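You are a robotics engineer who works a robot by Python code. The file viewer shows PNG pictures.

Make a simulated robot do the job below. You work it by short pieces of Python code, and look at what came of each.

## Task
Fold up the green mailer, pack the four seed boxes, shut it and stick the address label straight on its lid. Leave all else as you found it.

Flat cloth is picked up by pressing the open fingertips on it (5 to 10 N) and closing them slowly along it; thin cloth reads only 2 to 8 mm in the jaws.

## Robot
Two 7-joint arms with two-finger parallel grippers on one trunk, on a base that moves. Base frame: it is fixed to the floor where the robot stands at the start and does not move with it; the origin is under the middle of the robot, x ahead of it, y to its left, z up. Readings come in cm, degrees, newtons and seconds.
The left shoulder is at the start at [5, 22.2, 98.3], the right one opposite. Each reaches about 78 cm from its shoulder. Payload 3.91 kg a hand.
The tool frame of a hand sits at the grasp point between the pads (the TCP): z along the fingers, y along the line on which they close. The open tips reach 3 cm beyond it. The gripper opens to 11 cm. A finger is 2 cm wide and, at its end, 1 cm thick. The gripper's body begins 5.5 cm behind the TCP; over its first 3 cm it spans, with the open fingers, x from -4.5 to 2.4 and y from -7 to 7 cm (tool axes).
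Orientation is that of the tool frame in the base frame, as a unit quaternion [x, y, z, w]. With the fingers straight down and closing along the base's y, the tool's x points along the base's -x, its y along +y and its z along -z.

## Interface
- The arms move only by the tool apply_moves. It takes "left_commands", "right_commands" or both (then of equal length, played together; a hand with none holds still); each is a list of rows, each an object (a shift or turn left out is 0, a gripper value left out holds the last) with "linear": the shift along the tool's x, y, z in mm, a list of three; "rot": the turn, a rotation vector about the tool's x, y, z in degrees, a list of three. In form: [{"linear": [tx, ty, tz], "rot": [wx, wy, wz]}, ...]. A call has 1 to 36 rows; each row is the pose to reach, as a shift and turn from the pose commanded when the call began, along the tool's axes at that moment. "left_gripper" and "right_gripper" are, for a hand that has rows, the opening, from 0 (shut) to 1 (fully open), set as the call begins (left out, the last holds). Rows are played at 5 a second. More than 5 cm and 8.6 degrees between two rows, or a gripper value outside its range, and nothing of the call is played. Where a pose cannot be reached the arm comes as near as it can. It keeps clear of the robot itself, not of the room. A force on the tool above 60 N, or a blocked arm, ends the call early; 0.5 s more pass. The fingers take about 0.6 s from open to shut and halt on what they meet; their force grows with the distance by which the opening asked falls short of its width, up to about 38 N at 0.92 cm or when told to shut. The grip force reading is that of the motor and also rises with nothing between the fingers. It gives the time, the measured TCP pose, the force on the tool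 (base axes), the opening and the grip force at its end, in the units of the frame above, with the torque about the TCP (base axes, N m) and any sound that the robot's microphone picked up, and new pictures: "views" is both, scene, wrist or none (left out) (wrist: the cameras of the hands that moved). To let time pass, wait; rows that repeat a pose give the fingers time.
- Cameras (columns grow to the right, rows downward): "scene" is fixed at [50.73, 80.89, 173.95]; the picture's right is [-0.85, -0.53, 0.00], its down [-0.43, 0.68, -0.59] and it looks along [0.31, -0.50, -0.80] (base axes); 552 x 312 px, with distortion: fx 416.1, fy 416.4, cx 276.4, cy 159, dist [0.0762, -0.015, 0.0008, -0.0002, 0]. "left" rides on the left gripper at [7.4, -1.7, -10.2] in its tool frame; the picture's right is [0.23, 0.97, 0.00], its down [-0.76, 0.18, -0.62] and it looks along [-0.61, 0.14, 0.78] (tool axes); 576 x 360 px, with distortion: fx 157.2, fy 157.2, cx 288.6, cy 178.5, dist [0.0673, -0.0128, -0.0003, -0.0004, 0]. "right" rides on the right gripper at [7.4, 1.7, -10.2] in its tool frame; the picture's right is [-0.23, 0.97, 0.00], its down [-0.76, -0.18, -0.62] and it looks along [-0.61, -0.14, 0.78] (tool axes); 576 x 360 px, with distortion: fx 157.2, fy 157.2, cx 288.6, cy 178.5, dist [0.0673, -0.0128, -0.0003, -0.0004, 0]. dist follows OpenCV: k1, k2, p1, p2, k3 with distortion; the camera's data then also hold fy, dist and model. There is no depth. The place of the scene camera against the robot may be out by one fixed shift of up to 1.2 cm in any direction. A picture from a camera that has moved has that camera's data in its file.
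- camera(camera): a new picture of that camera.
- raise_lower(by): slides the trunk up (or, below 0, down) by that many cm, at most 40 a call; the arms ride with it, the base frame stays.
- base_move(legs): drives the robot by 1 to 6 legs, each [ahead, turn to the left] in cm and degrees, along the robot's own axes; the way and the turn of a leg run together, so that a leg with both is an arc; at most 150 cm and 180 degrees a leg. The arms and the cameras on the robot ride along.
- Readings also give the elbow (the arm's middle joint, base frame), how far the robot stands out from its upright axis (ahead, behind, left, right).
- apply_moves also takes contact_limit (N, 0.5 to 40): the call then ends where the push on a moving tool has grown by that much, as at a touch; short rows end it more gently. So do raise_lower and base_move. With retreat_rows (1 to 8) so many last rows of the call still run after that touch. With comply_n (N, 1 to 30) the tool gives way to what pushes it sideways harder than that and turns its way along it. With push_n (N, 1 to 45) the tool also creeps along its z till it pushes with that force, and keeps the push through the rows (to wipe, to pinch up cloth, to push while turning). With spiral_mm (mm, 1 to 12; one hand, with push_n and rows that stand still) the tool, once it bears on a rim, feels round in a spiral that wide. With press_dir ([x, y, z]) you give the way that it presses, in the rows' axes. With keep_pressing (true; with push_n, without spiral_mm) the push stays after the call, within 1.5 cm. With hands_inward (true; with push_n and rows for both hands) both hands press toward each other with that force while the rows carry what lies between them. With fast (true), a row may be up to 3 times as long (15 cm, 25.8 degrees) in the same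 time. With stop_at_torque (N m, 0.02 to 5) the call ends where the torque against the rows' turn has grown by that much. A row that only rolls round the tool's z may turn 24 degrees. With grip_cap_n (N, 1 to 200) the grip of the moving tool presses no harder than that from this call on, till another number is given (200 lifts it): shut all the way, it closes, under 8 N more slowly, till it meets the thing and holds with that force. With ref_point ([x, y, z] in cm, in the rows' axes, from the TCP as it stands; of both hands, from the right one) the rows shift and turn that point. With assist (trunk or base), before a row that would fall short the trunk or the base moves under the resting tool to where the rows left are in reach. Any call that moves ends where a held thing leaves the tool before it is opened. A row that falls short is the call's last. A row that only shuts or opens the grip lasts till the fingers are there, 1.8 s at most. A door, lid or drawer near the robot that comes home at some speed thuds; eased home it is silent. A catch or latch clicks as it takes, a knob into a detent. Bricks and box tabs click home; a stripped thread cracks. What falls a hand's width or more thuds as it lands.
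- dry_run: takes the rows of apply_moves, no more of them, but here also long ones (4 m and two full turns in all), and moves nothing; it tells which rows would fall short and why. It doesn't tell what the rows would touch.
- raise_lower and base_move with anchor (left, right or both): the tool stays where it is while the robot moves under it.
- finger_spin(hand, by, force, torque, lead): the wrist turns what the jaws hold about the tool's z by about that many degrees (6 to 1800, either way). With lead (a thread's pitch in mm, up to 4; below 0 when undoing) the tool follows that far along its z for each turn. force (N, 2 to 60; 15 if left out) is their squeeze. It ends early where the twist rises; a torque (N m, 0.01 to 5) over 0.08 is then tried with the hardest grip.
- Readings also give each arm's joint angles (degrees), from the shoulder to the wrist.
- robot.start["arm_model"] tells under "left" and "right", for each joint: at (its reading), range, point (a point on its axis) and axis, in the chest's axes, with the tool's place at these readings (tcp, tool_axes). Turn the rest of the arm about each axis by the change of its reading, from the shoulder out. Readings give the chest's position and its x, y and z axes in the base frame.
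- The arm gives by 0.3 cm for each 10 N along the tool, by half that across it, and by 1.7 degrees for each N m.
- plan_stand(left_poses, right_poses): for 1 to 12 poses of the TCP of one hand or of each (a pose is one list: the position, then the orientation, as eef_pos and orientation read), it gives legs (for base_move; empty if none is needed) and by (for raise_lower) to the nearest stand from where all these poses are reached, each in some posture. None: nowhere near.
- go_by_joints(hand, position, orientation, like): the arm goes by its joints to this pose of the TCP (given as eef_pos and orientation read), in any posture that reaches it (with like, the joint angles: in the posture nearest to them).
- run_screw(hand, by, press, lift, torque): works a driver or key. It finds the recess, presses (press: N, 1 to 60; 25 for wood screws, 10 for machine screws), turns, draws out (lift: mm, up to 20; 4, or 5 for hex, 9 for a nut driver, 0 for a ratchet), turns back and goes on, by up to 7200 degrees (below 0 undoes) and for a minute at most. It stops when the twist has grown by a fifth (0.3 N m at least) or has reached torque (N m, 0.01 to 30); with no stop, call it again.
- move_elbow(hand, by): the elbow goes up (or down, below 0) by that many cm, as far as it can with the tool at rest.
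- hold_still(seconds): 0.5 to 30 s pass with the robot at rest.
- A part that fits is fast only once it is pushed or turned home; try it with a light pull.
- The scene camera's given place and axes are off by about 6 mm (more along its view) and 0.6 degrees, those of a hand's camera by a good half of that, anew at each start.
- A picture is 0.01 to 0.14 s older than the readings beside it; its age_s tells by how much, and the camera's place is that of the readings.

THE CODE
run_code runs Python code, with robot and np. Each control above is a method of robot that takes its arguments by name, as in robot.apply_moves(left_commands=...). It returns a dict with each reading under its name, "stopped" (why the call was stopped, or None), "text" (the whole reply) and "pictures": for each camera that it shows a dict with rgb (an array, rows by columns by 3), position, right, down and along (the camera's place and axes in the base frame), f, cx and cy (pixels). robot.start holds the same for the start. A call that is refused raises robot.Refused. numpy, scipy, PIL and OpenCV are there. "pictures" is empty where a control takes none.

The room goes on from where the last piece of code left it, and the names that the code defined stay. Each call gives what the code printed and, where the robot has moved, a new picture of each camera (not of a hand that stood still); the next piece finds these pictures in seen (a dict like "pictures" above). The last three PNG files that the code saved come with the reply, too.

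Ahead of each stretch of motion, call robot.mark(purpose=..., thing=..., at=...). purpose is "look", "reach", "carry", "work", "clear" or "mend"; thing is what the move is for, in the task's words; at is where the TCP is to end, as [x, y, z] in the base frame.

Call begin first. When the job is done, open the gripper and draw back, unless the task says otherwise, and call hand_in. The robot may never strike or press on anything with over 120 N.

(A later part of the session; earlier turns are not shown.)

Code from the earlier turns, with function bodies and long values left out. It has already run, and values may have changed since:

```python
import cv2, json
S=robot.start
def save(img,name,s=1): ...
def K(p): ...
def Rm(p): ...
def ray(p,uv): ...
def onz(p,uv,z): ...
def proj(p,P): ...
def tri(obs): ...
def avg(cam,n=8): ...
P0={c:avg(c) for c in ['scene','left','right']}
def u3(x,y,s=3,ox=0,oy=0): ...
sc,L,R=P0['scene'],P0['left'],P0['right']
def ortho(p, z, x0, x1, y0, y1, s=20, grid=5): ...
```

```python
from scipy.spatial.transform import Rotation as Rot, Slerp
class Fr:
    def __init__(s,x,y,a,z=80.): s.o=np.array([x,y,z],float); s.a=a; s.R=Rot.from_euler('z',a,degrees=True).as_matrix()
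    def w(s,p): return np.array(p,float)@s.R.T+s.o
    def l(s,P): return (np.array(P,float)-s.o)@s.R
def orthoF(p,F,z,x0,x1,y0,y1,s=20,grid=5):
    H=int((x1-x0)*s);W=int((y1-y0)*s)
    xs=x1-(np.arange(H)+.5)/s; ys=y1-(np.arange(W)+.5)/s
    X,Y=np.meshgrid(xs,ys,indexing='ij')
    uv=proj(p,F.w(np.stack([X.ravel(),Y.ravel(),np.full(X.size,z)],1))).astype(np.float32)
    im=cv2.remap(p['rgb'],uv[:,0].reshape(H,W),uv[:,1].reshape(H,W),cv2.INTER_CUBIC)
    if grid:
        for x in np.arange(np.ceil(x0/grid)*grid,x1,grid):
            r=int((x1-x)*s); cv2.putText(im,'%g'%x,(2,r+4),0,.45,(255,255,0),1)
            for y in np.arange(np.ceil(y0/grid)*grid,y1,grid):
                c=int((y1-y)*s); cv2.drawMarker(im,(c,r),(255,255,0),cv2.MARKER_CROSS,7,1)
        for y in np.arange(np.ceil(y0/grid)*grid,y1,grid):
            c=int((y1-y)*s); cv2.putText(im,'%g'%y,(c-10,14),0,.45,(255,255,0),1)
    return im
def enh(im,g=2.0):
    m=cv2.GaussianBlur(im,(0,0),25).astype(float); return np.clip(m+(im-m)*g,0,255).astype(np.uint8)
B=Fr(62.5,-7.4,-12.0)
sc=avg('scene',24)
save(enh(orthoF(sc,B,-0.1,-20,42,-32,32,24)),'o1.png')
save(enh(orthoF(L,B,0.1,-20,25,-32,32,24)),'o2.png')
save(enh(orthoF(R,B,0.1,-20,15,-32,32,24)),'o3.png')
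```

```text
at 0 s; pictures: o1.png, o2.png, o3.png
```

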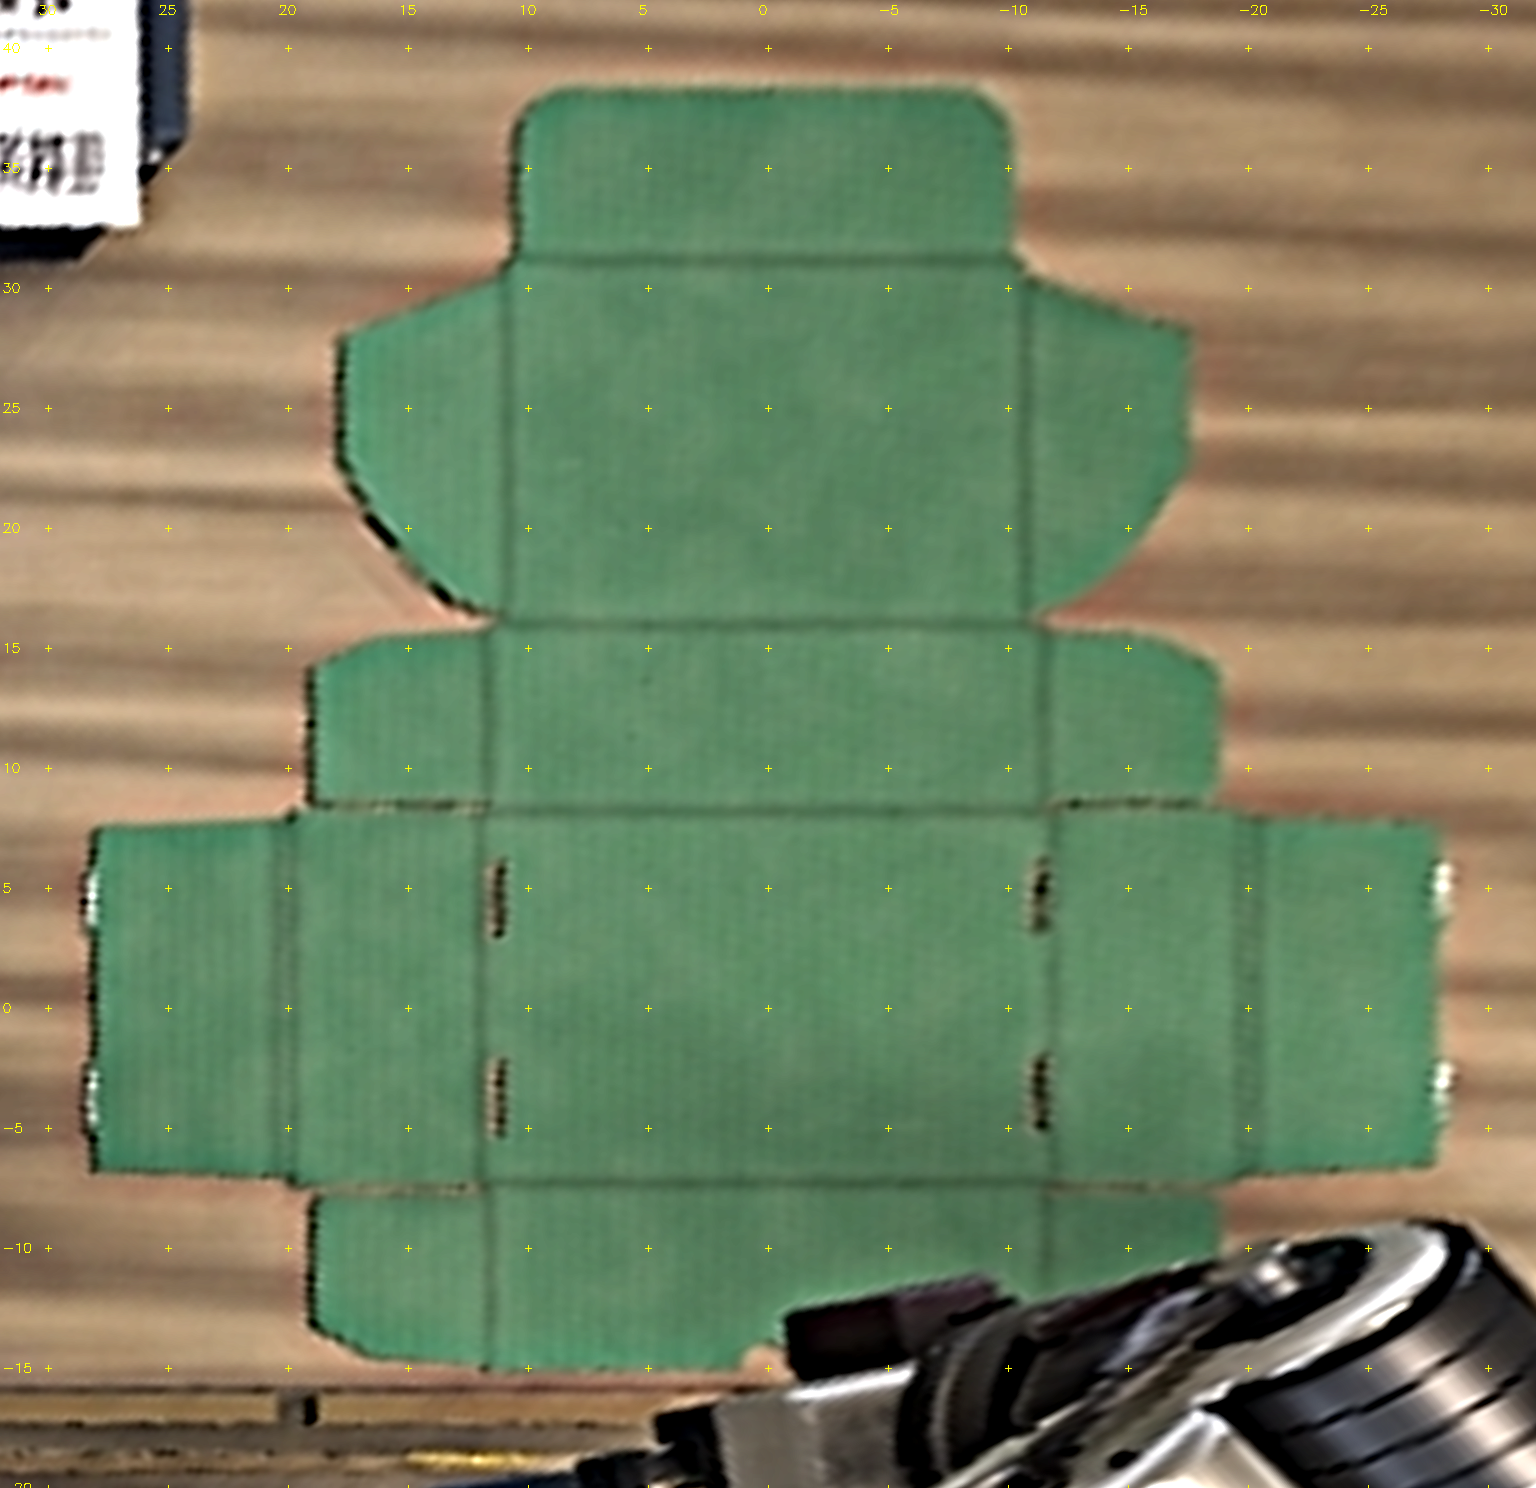

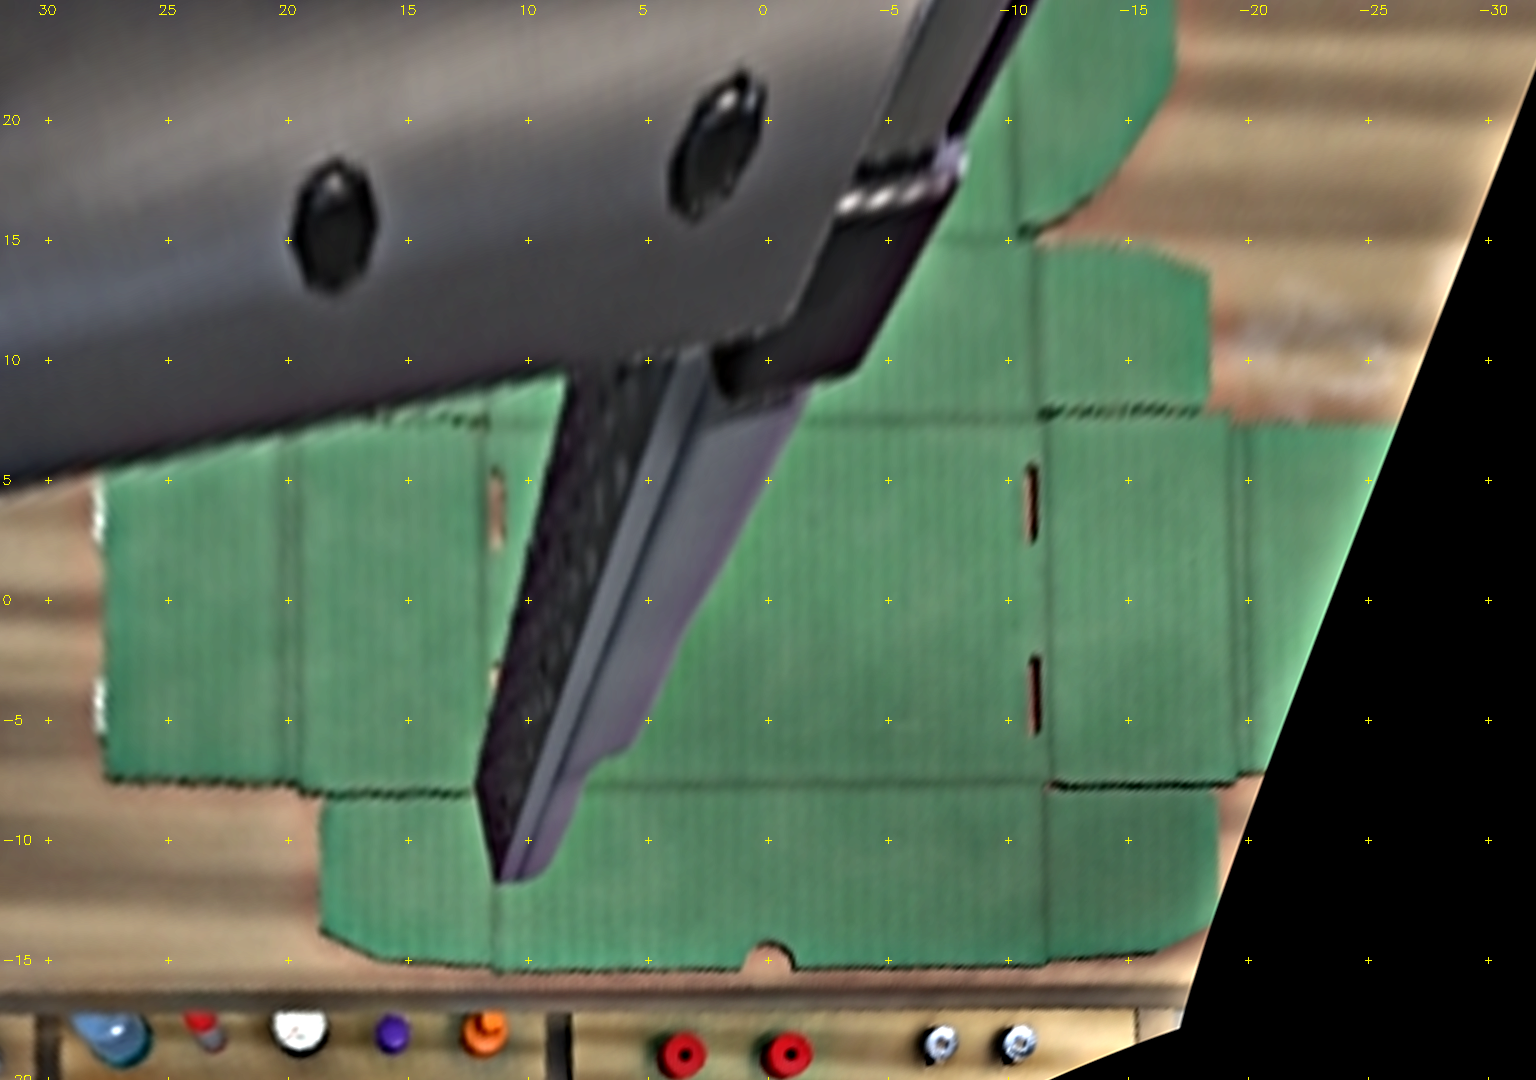

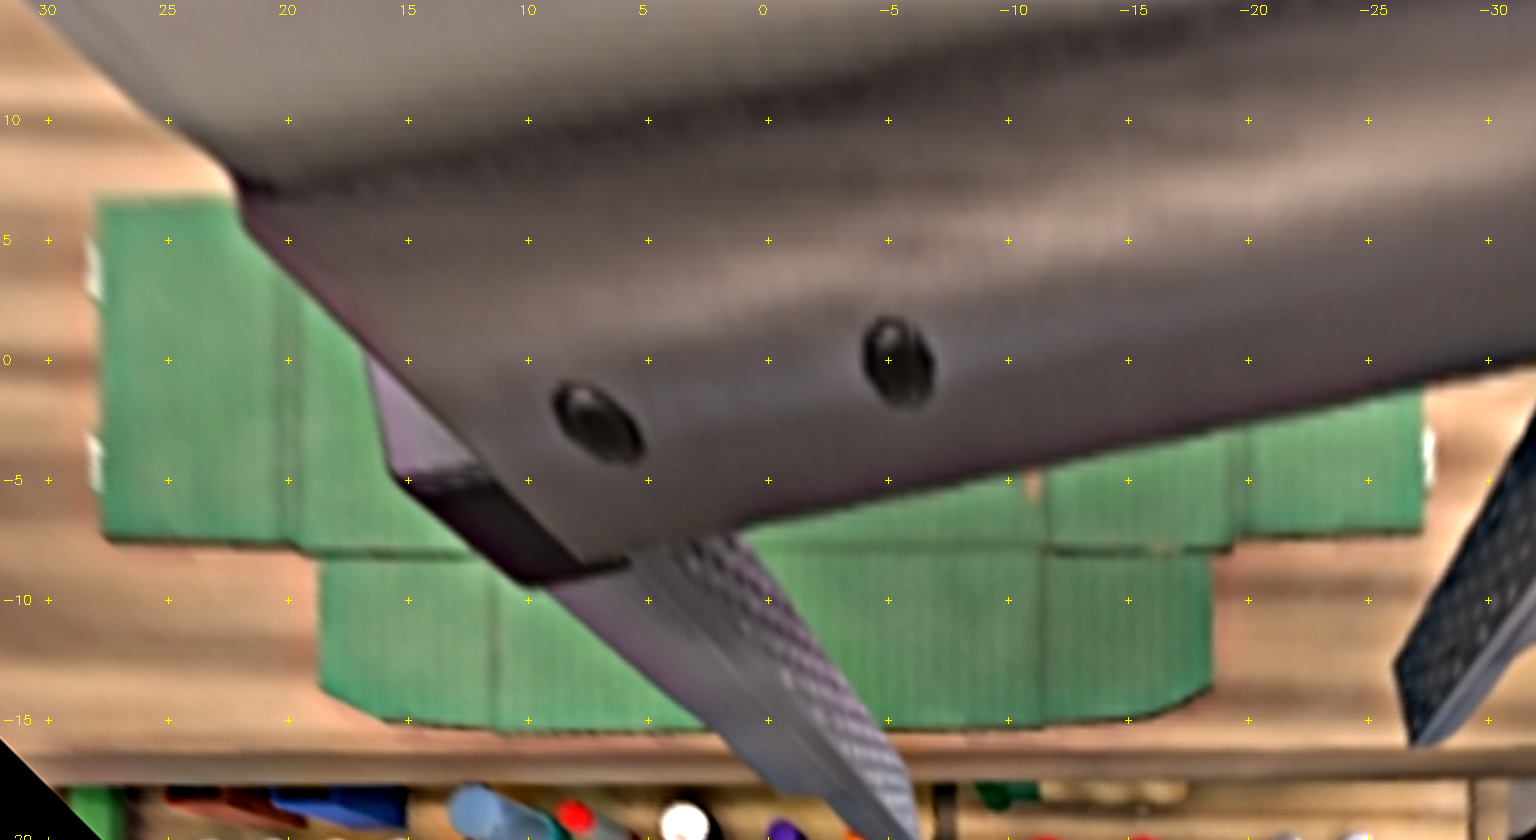

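```python
print('robot in box frame',B.l([0,0,80]))
for z in (0,5,10,15): print(z,onz(R,u3(850,42),z),onz(R,u3(940,5),z),onz(L,u3(1450,8),z))
# shelf front
for uvL,uvR in [((441,174),(872,397)),((542,222),(946,395)),((651,205),(1028,350))]:
    X,e=tri([(L,u3(*uvL)),(R,u3(*uvR))]); print(B.l(X),e)
print('foot',B.l(onz(R,u3(712,260),0)),B.l(onz(R,u3(1525,222),0)), B.l(onz(L,u3(1160,397),0)))
save(sc['rgb'][60:312,400:552],'arm.png',5)
# rectified card
q=np.float32([u3(56,571),u3(603,245),u3(750,548),u3(322,885)])
Hm=cv2.getPerspectiveTransform(q,np.float32([[0,0],[1400,0],[1400,1100],[0,1100]]))
save(cv2.warpPerspective(sc['rgb'],Hm,(1400,1100),flags=cv2.INTER_CUBIC),'card.png')
save(enh(orthoF(L,B,1.5,-20,30,50,115,20),1.3),'o2.png')
```

```text
robot in box frame [-62.67277156  -5.75618843   0.        ]
0 [ 17.09215946 -16.17561807   0.        ] [16.63438474 -2.52268278  0.        ] [ 3.69246794 98.61451978  0.        ]
5 [ 17.65056998 -16.18200565   5.        ] [17.21455469 -3.17803582  5.        ] [ 5.22785701 94.86182463  5.        ]
10 [ 18.2089805  -16.18839323  10.        ] [17.79472463 -3.83338886 10.        ] [ 6.76324607 91.10912947 10.        ]
15 [ 18.76739102 -16.19478081  15.        ] [18.37489457 -4.4887419  15.        ] [ 8.29863513 87.35643432 15.        ]
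[-10.77052359 -15.53900982 -24.47840465] [0.008387869701040818, 0.008387869701044461]
[-10.93989579  -7.57886469 -24.247186  ] [0.018475326678230163, 0.018475326678219457]
[-15.7236294    0.68111992 -25.54634139] [0.785059576992874, 0.7850595769928717]
foot [-15.18141049 -45.57695779 -80.        ] [-15.9648899  100.34921016 -80.        ] [-17.37213945  99.95789908 -80.        ]
at 0 s; pictures: arm.png, card.png, o2.png
```

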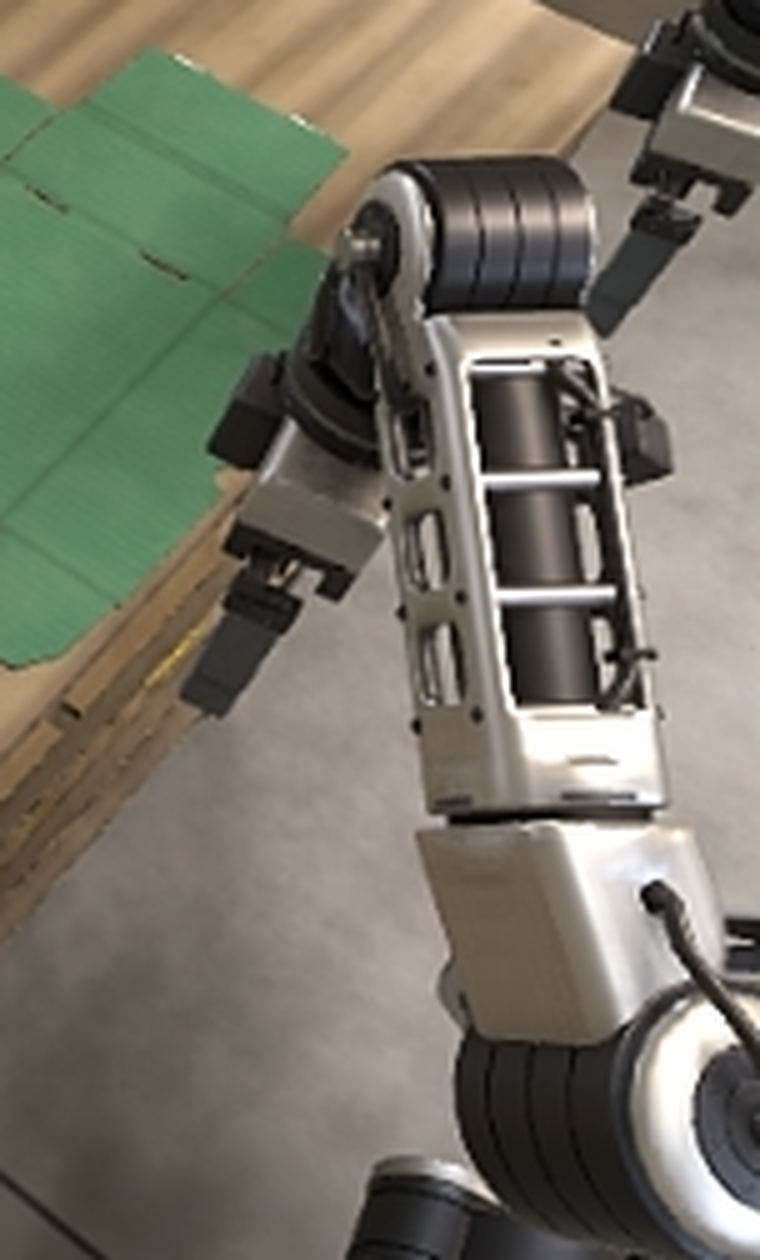

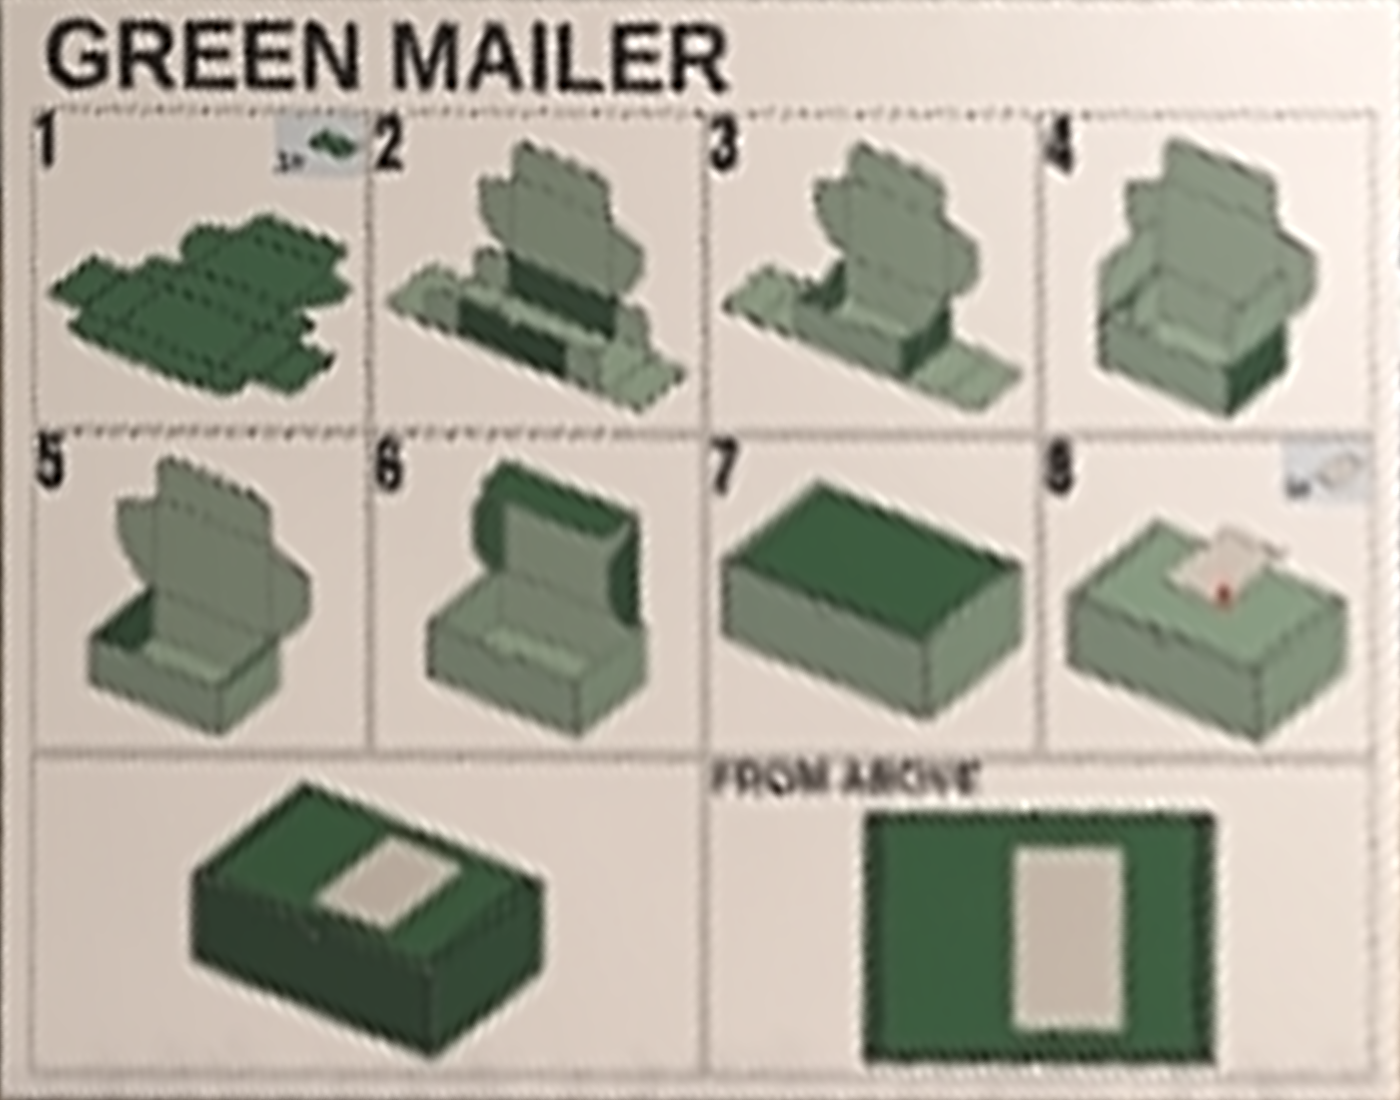

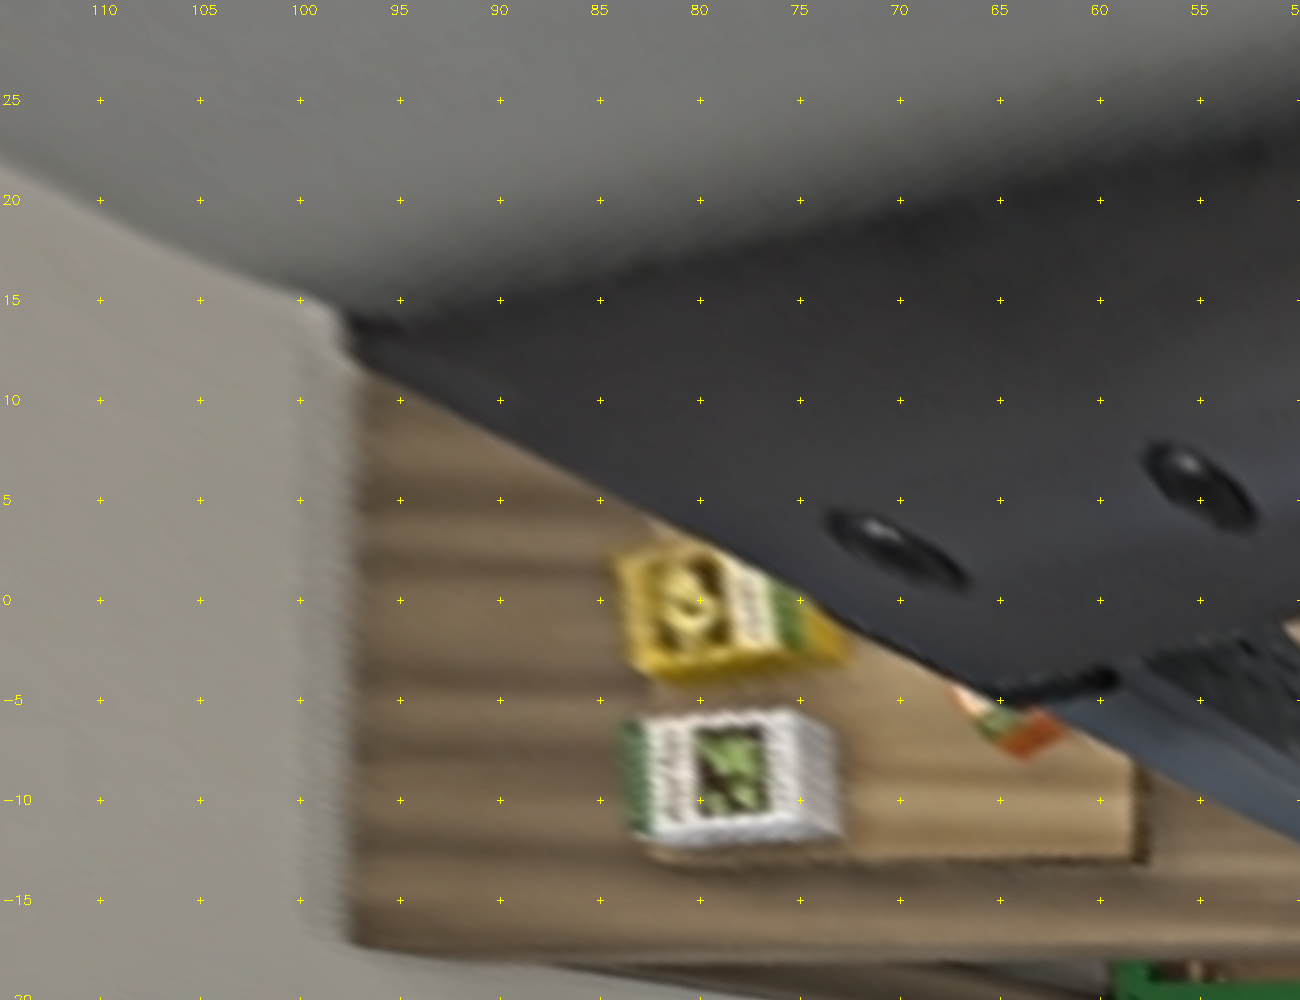

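```python
for u in (0,100,200,288,350,450,575):
    print(u,[np.round(onz(R,(u,0),z)[:2],1).tolist() for z in (0,30,60)],[np.round(onz(L,(u,0),z)[:2],1).tolist() for z in (0,30,60)])
save(R['rgb'][0:60,240:360],'z.png',8)
AM=S['arm_model']
def expm(a,t):
    Kx=np.array([[0,-a[2],a[1]],[a[2],0,-a[0]],[-a[1],a[0],0]]); return np.eye(3)+np.sin(t)*Kx+(1-np.cos(t))*Kx@Kx
AX={h:np.array(AM[h]['axis'])/np.linalg.norm(AM[h]['axis'],axis=1)[:,None] for h in AM}
PT={h:np.array(AM[h]['point']) for h in AM}
def fk(h,q):
    m=AM[h];Rr=np.eye(3);t=np.zeros(3);ax=[];pt=[]
    for i in range(7):
        a=AX[h][i];p=PT[h][i]; ax.append(Rr@a);pt.append(Rr@p+t)
        E=expm(a,np.radians(q[i]-m['at'][i])); t=t+Rr@(p-E@p); Rr=Rr@E
    return Rr@np.array(m['tcp'])+t, Rr@np.array(m['tool_axes']).T, np.array(ax),np.array(pt)
def ik(h,p,Rt,q0,it=60,mid=0.02):
    q=np.array(q0,float);rg=np.array(AM[h]['range'])
    for k in range(it):
        P,Rr,ax,pt=fk(h,q)
        e=np.r_[p-P,Rot.from_matrix(Rt@Rr.T).as_rotvec()*20]
        if np.linalg.norm(e)<0.02 and k>5: break
        J=np.vstack([np.cross(ax,P-pt).T,ax.T*20])
        c=(q-rg.mean(1))/(rg[:,1]-rg[:,0])*2
        W=np.ones(7)
        for _ in range(3):
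            Jw=J*W; Ji=(Jw.T@np.linalg.inv(Jw@Jw.T+0.5*np.eye(6)))*W[:,None]
            dq=Ji@e+(np.eye(7)-Ji@J)@(-mid*c**5*W*(k<it-15))
            bad=((q<=rg[:,0]+1e-6)&(dq<0))|((q>=rg[:,1]-1e-6)&(dq>0))
            if not (bad&(W>0)).any(): break
            W[bad]=0
        dq=np.degrees(dq); dq*=min(1,10/max(1e-9,abs(dq).max()))
        q=np.clip(q+dq,rg[:,0],rg[:,1])
    P,Rr,ax,pt=fk(h,q)
    return q,np.linalg.norm(p-P),np.degrees(Rot.from_matrix(Rt@Rr.T).magnitude()),pt
for h in AM:
    P,Rr,ax,pt=fk(h,AM[h]['at']); print(h,P,np.linalg.norm(pt[3]-pt[1]),np.linalg.norm(pt[5]-pt[3]), np.linalg.norm(fk(h,[0,0,0,2,0,0,0])[3][5]-fk(h,[0,0,0,2,0,0,0])[3][1]))
    print(np.round(fk(h,[0,0,0,0,0,0,0])[3],1),np.round(fk(h,[0,0,0,0,0,0,0])[1],2))
```

```text
0 [[-14.5, -135.1], [-2.1, -101.2], [10.2, -67.4]] [[51.8, -116.0], [47.9, -80.2], [44.1, -44.4]]
100 [[-3.1, -92.0], [6.0, -70.4], [15.1, -48.8]] [[42.5, -70.2], [41.2, -46.8], [39.8, -23.5]]
200 [[5.6, -50.3], [12.2, -40.6], [18.9, -30.9]] [[31.4, -26.9], [33.1, -15.3], [34.8, -3.7]]
288 [[13.8, -13.1], [18.1, -14.0], [22.4, -14.9]] [[21.8, 11.9], [26.1, 12.9], [30.4, 14.0]]
350 [[20.1, 13.1], [22.6, 4.7], [25.1, -3.7]] [[15.6, 39.5], [21.6, 33.0], [27.5, 26.6]]
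450 [[30.6, 54.6], [30.1, 34.4], [29.6, 14.2]] [[6.2, 83.5], [14.8, 65.1], [23.3, 46.7]]
575 [[42.1, 108.8], [38.3, 73.1], [34.5, 37.4]] [[-8.2, 139.9], [4.3, 106.2], [16.7, 72.4]]
left [45.08 17.58  1.92] 29.831342577899505 28.8657773150144 58.62199797219078
[[  5.   15.8   0. ]
 [  5.   22.2   0. ]
 [  5.   22.2  -8.9]
 [  7.   22.2 -29.8]
 [  5.   22.2 -39. ]
 [  5.   22.2 -58.6]
 [  5.   22.2 -64.1]] [[-1. -0.  0.]
 [-0.  1.  0.]
 [-0.  0. -1.]]
right [ 36.16 -17.89  -3.23] 29.831030823623912 28.873957124024408 58.62987706642061
[[  5.  -15.8   0. ]
 [  5.  -22.2   0. ]
 [  5.  -22.2  -8.9]
 [  7.  -22.2 -29.8]
 [  5.  -22.2 -39. ]
 [  5.  -22.2 -58.6]
 [  5.  -22.2 -64.1]] [[-1. -0. -0.]
 [-0.  1. -0.]
 [ 0. -0. -1.]]
at 0 s; pictures: z.png
```

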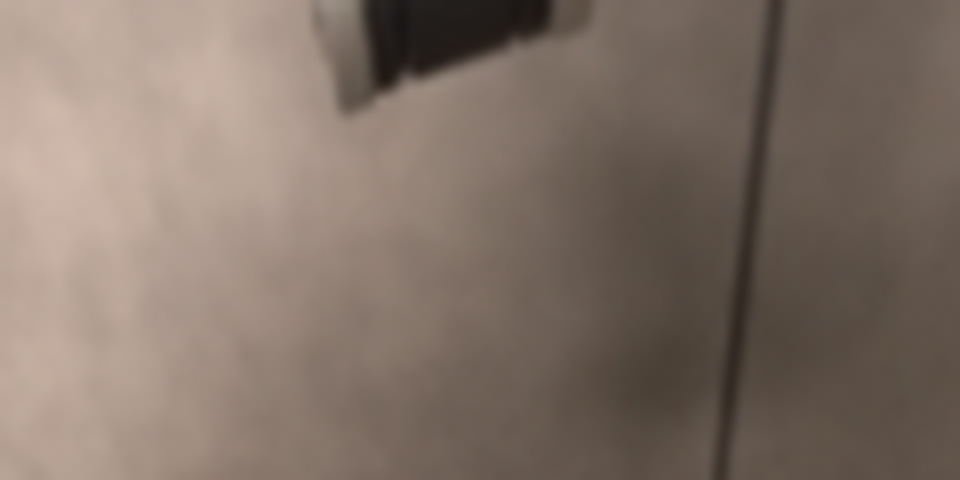

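```python
T=Fr(62.5,-7.4,-12.0)   # table frame
ST={}
def upd(r,show=True):
    global last
    last=r
    for k,v in r.items():
        if k not in('pictures','text'): ST[k]=v
    if show:
        s='t=%.1f stop=%s'%(r.get('clock',0),r.get('stopped'))
        for h in('left','right'):
            if h+'_eef_pos' in r:
                p,Rr=pose(h); s+='\n %s tip %s z %s F %s w %.2f g %.1f'%(h[0],np.round(T.l(p+3*Rr[:,2]),2),np.round(T.R.T@Rr[:,2],2),np.round(T.R.T@np.array(r[h+'_wrist_force']),1),r[h+'_gripper_width'],r[h+'_grasp_force'])
        print(s)
        ex={k:v for k,v in r.items() if k not in S and k!='pictures'}
        if ex: print(' ',ex)
    return r
def pose(h): return np.array(ST[h+'_eef_pos'],float),Rot.from_quat(ST[h+'_orientation']).as_matrix()
upd(S,False)
robot.mark(purpose='reach',thing='green mailer',at=T.w([0,0,3]).tolist())
r=upd(robot.base_move(legs=[[0,68.3],[15.7,0],[19.5,-80]]))
print(r['text'])
print(T.l([*r['robot x, y, heading'][:2],80]))
```

```text
t=7.7 stop=None
 l tip [ 0.42 35.7  17.15] z [-0. -0. -1.] F [-0.6 -0.5  0.7] w 11.02 g 0.1
 r tip [-10.25   0.86  12.08] z [-0.  0. -1.] F [ 0.4 -0.9 -0.3] w 11.01 g 0.0
clock: 7.7
left_eef_pos: [70.34, 27.43, 100.15]
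left_orientation: [0.132, 0.991, 0.0, -0.001]
left_wrist_force: [-0.7, -0.4, 0.7]
left_wrist_torque: [0.02, -0.03, 0.02]
left_gripper_width: 11.02
left_grasp_force: 0.1
left_joint angles: [107.7, 35.3, -75.4, 86.2, 104.2, -115.3, 55.9]
left_elbow: [60.14, 51.33, 106.63]
right_eef_pos: [52.65, -4.43, 95.08]
right_orientation: [0.132, 0.991, 0.001, 0.0]
right_wrist_force: [0.2, -1.0, -0.3]
right_wrist_torque: [0.04, 0.02, 0.0]
right_gripper_width: 11.01
right_grasp_force: 0.0
right_joint angles: [95.4, 45.4, -64.0, 114.1, -73.0, 115.2, -106.6]
right_elbow: [37.62, -25.68, 101.52]
trunk travel left (down, up): [-22.5, 25.7]
robot x, y, heading: [22.12, 22.31, -15.2]
stands out: [49.9, 29.3, 44.8, 49.0]
chest position: [22.33, 22.23, 98.36]
chest axes: [[0.9657, -0.2597, -0.0005], [0.2597, 0.9657, 0.0003], [0.0004, -0.0004, 1.0]]
[-45.67465645  20.66529114   0.        ]
at 8 s; pictures: scene, right, left
```

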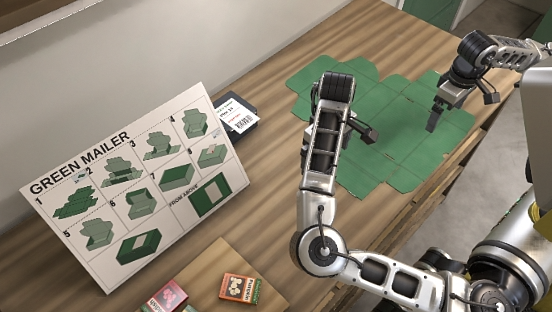

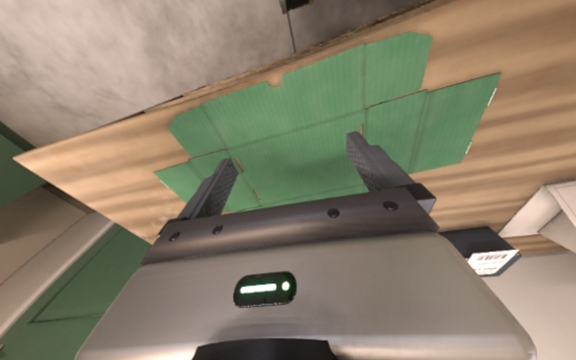

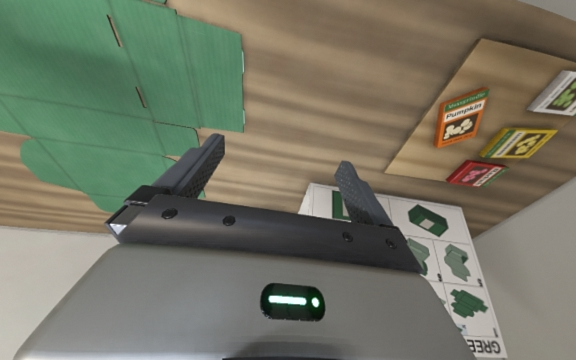

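```python
P1={c:avg(c) for c in ['scene','left','right']}
POSE0={h:(np.array(S[h+'_eef_pos']),Rot.from_quat(S[h+'_orientation']).as_matrix()) for h in('left','right')}
POSE1={h:pose(h) for h in('left','right')}
save(enh(orthoF(P1['left'],T,0.2,-20,40,-30,34,24)),'o1.png')
save(enh(orthoF(P1['right'],T,0.2,-20,12,-32,32,24)),'o2.png')
save(P1['right']['rgb'][190:310,420:560],'o3.png',7)
```

```text
at 8 s; pictures: o1.png, o2.png, o3.png
```

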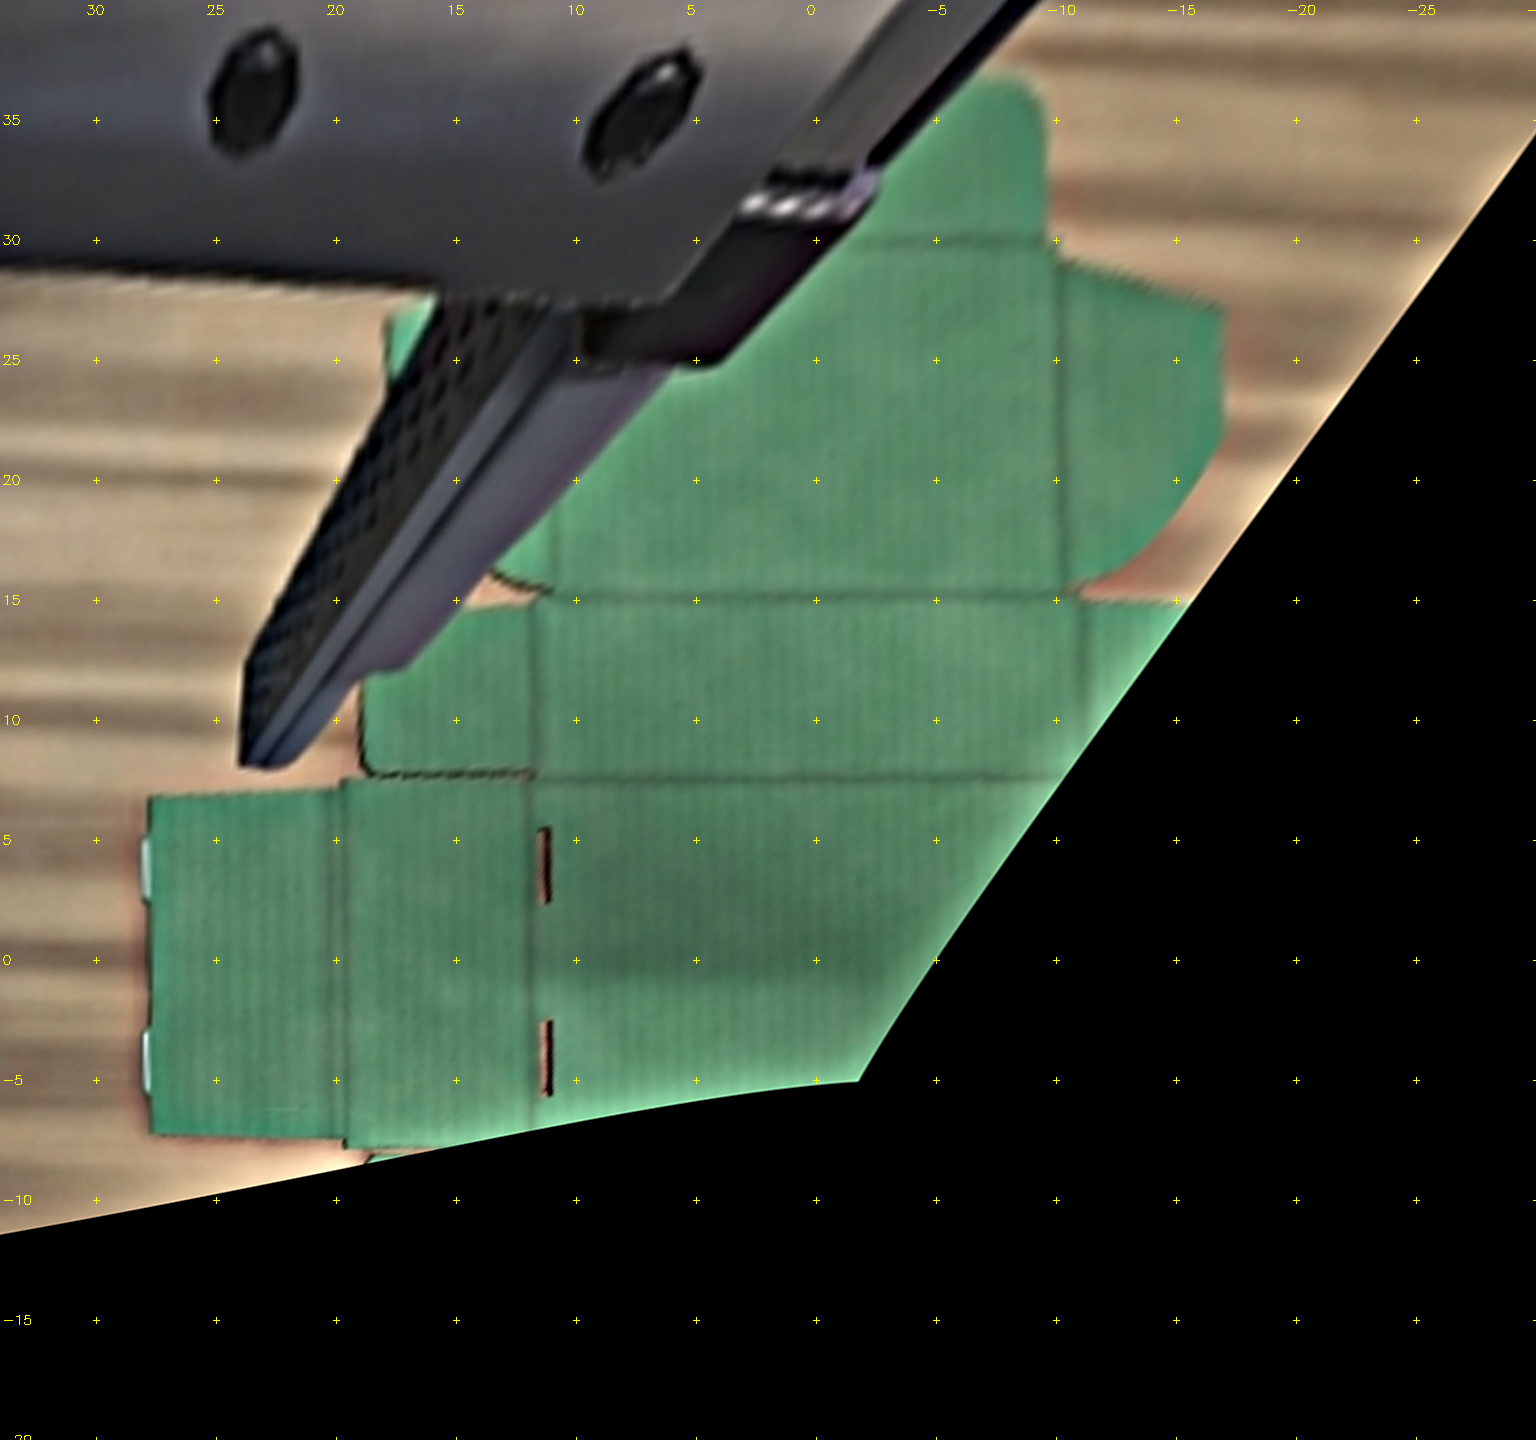

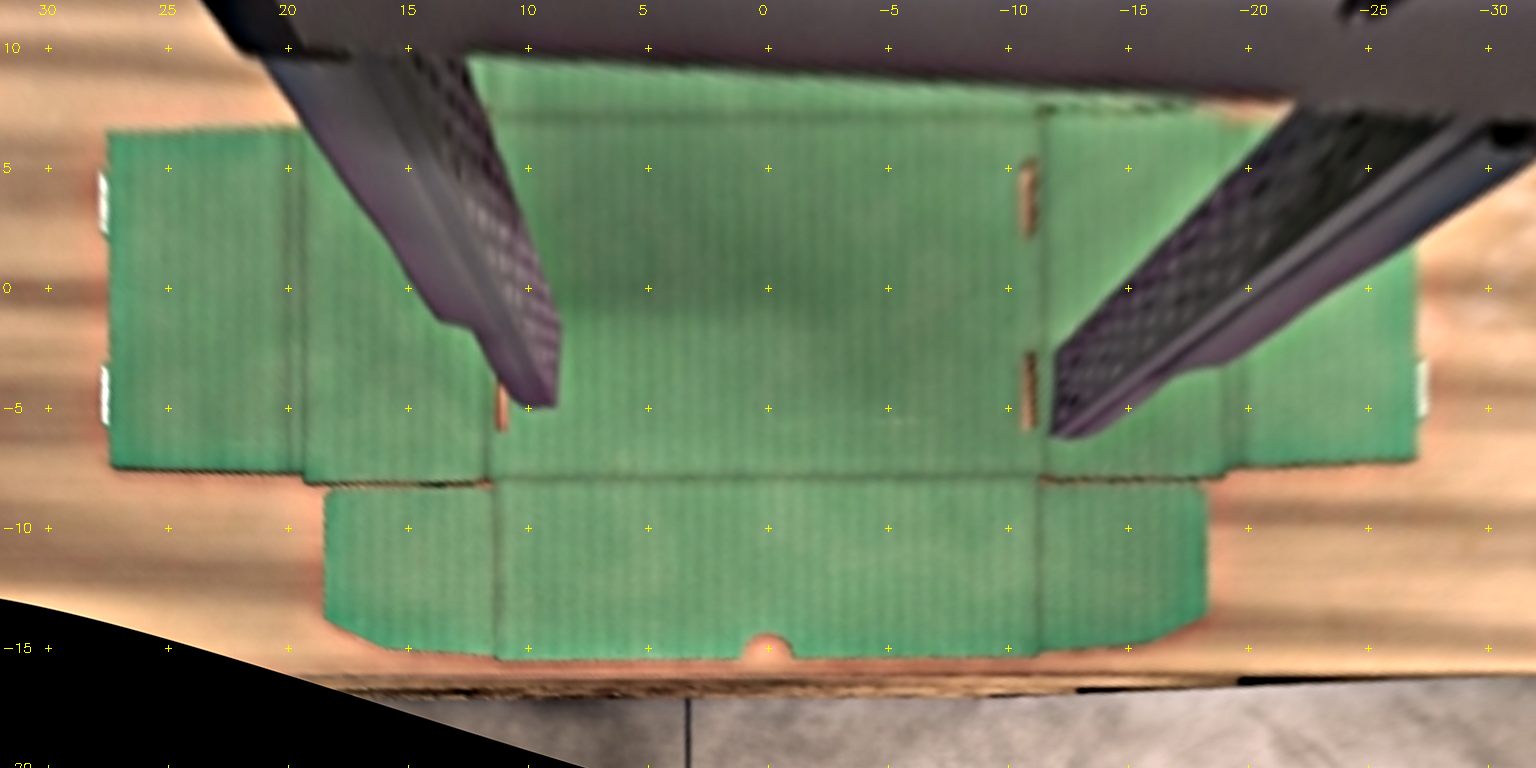

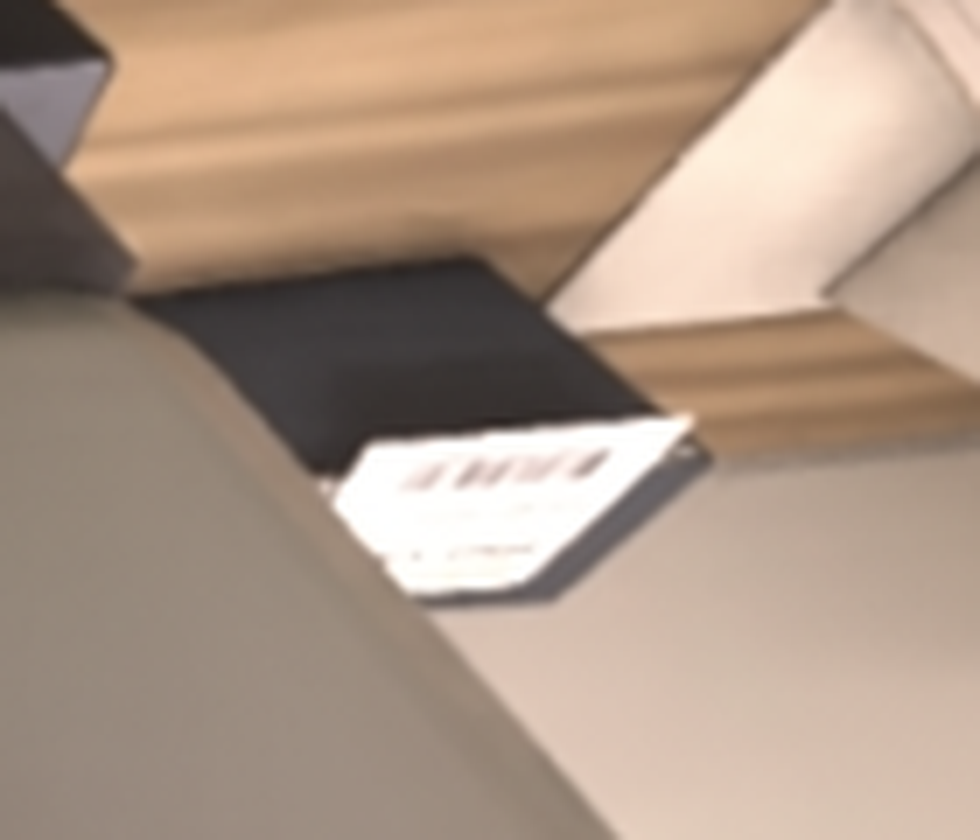

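```python
from scipy.optimize import least_squares
def o2uv(p,F,z,x1,y1,c,r,s=24): return proj(p,F.w([x1-(r+.5)/s,y1-(c+.5)/s,z]))[0]
obsd=[('left',P1['left'],(0.2,40,34),dict(SLb=(544,865),SLf=(546,1058),ILb=(149,798),ILf=(151,1133),HR=(1066,594),TR=(1056,241),DR=(1225,308))),
('right',P1['right'],(0.2,12,32),dict(ILb=(108,131),ILf=(112,467),IRf=(1416,460),SRb=(1027,199),SRf=(1029,391),FL=(496,660),FR=(1039,656))),
('left',P0['left'],(0.1,25,32),dict(ILf=(104,777),SLb=(496,508),SRb=(1031,503),SRf=(1035,695),FL=(496,971),FR=(1046,965),HR=(1021,238))),
('right',P0['right'],(0.1,15,32),dict(ILb=(97,199),ILf=(103,539),IRf=(1422,531),FL=(496,731),FR=(1042,726))),
('scene',sc,(-0.1,42,32),dict(ILb=(97,829),ILf=(96,1170),IRb=(1440,823),IRf=(1436,1163),SLb=(496,899),SLf=(496,1097),SRb=(1041,894),SRf=(1041,1093),FL=(490,1369),HR=(1026,625),HL=(508,625),TR=(1028,262),TL=(507,260),DR=(1191,331),DL=(342,338)))]
OBS=[(c,p,k,o2uv(p,T,g[0],g[1],g[2],*v)) for c,p,g,d in obsd for k,v in d.items()]
def corr(p,e):
    q=dict(p);M=Rm(p).T
    q['position']=np.array(p['position'])+M@e[:3]
    M2=M@Rot.from_rotvec(np.radians(e[3:])).as_matrix()
    q['right'],q['down'],q['along']=M2.T; return q
def feat(k,d):
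    s=1 if k[1]=='L' else -1; f=1 if k[-1]=='b' else -1
    return {'S':[f*d[0],s*d[1]],'I':[f*d[2],s*d[3]],'F':[-d[4],s*d[5]],'H':[d[6],s*d[7]],'T':[d[8],s*d[7]],'D':[d[9],s*d[10]]}[k[0]]
ci={'scene':0,'left':1,'right':2}
def res(v,zfix=None):
    F=Fr(*v[:3],z=v[3]);d=v[4:15];E=v[15:].reshape(3,6);r=[]
    for c,p,k,uv in OBS: r+=list((proj(corr(p,E[ci[c]]),F.w(feat(k,d)+[0]))[0]-uv)/0.3)
    r+=list(E[0]/[.8,.8,1.,.4,.4,.4])+list(E[1]/[.2,.2,.3,.25,.25,.25])+list(E[2]/[.2,.2,.3,.25,.25,.25])
    if zfix: r.append((v[3]-zfix)/0.03)
    return r
v0=np.r_[62.5,-7.4,-12,80.2,4,11.1,7,27.5,15.3,11.4,15.2,10.7,30.2,27.3,17.5,np.zeros(18)]
so=least_squares(res,v0); v=so.x
np.set_printoptions(suppress=True,precision=2,linewidth=160)
print(v[:4],v[4:15],v[15:].reshape(3,6),np.sqrt(np.mean(so.fun**2)),np.sqrt(np.diag(np.linalg.inv(so.jac.T@so.jac)))[:15],sep='\n')
CE={c:v[15:].reshape(3,6)[i] for c,i in ci.items()}
scC=corr(sc,CE['scene']);R1=corr(P1['right'],CE['right'])
for a,b in [((1251,243),(372,440)),((1143,321),(695,415)),((1112,140),(410,592))]:
    X,e=tri([(scC,u3(*a,5,10,70)),(R1,u3(*b,7,420,190))]);print(T.l(X),e)
print('disp foot',T.l(onz(R1,u3(480,257,7,420,190),80)),T.l(onz(R1,u3(140,300,7,420,190),80)),T.l(onz(scC,u3(1237,283,5,10,70),80)))
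print('card foot',T.l(onz(scC,u3(750,548),80)),T.l(onz(R1,u3(545,305,7,420,190),80)))
```

```text
[ 62.42  -7.29 -11.66  79.95]
[ 4.05 11.19  7.05 27.66 15.32 11.48 15.25 10.75 30.28 27.22 17.53]
[[ 0.52 -0.08  0.88 -0.2   0.09 -0.15]
 [ 0.05 -0.24 -0.06 -0.35  0.05  0.11]
 [ 0.15  0.19 -0.11  0.29 -0.28 -0.06]]
0.952753501153253
[0.12 0.11 0.09 0.18 0.02 0.03 0.02 0.05 0.03 0.03 0.06 0.05 0.09 0.08 0.07]
[26.85 30.66  6.91] [0.19030957894597175, 0.19030957894596043]
[27.15 38.53  6.85] [0.10663745167237167, 0.10663745167237997]
[35.59 32.78  8.9 ] [1.1522950482467842, 1.1522950482467857]
disp foot [29.52 39.85  0.  ] [29.81 29.93  0.  ] [29.95 29.07  0.  ]
card foot [17.27 44.23 -0.  ] [33.34 43.08  0.  ]
at 8 s; pictures: none, as the robot has not moved
```

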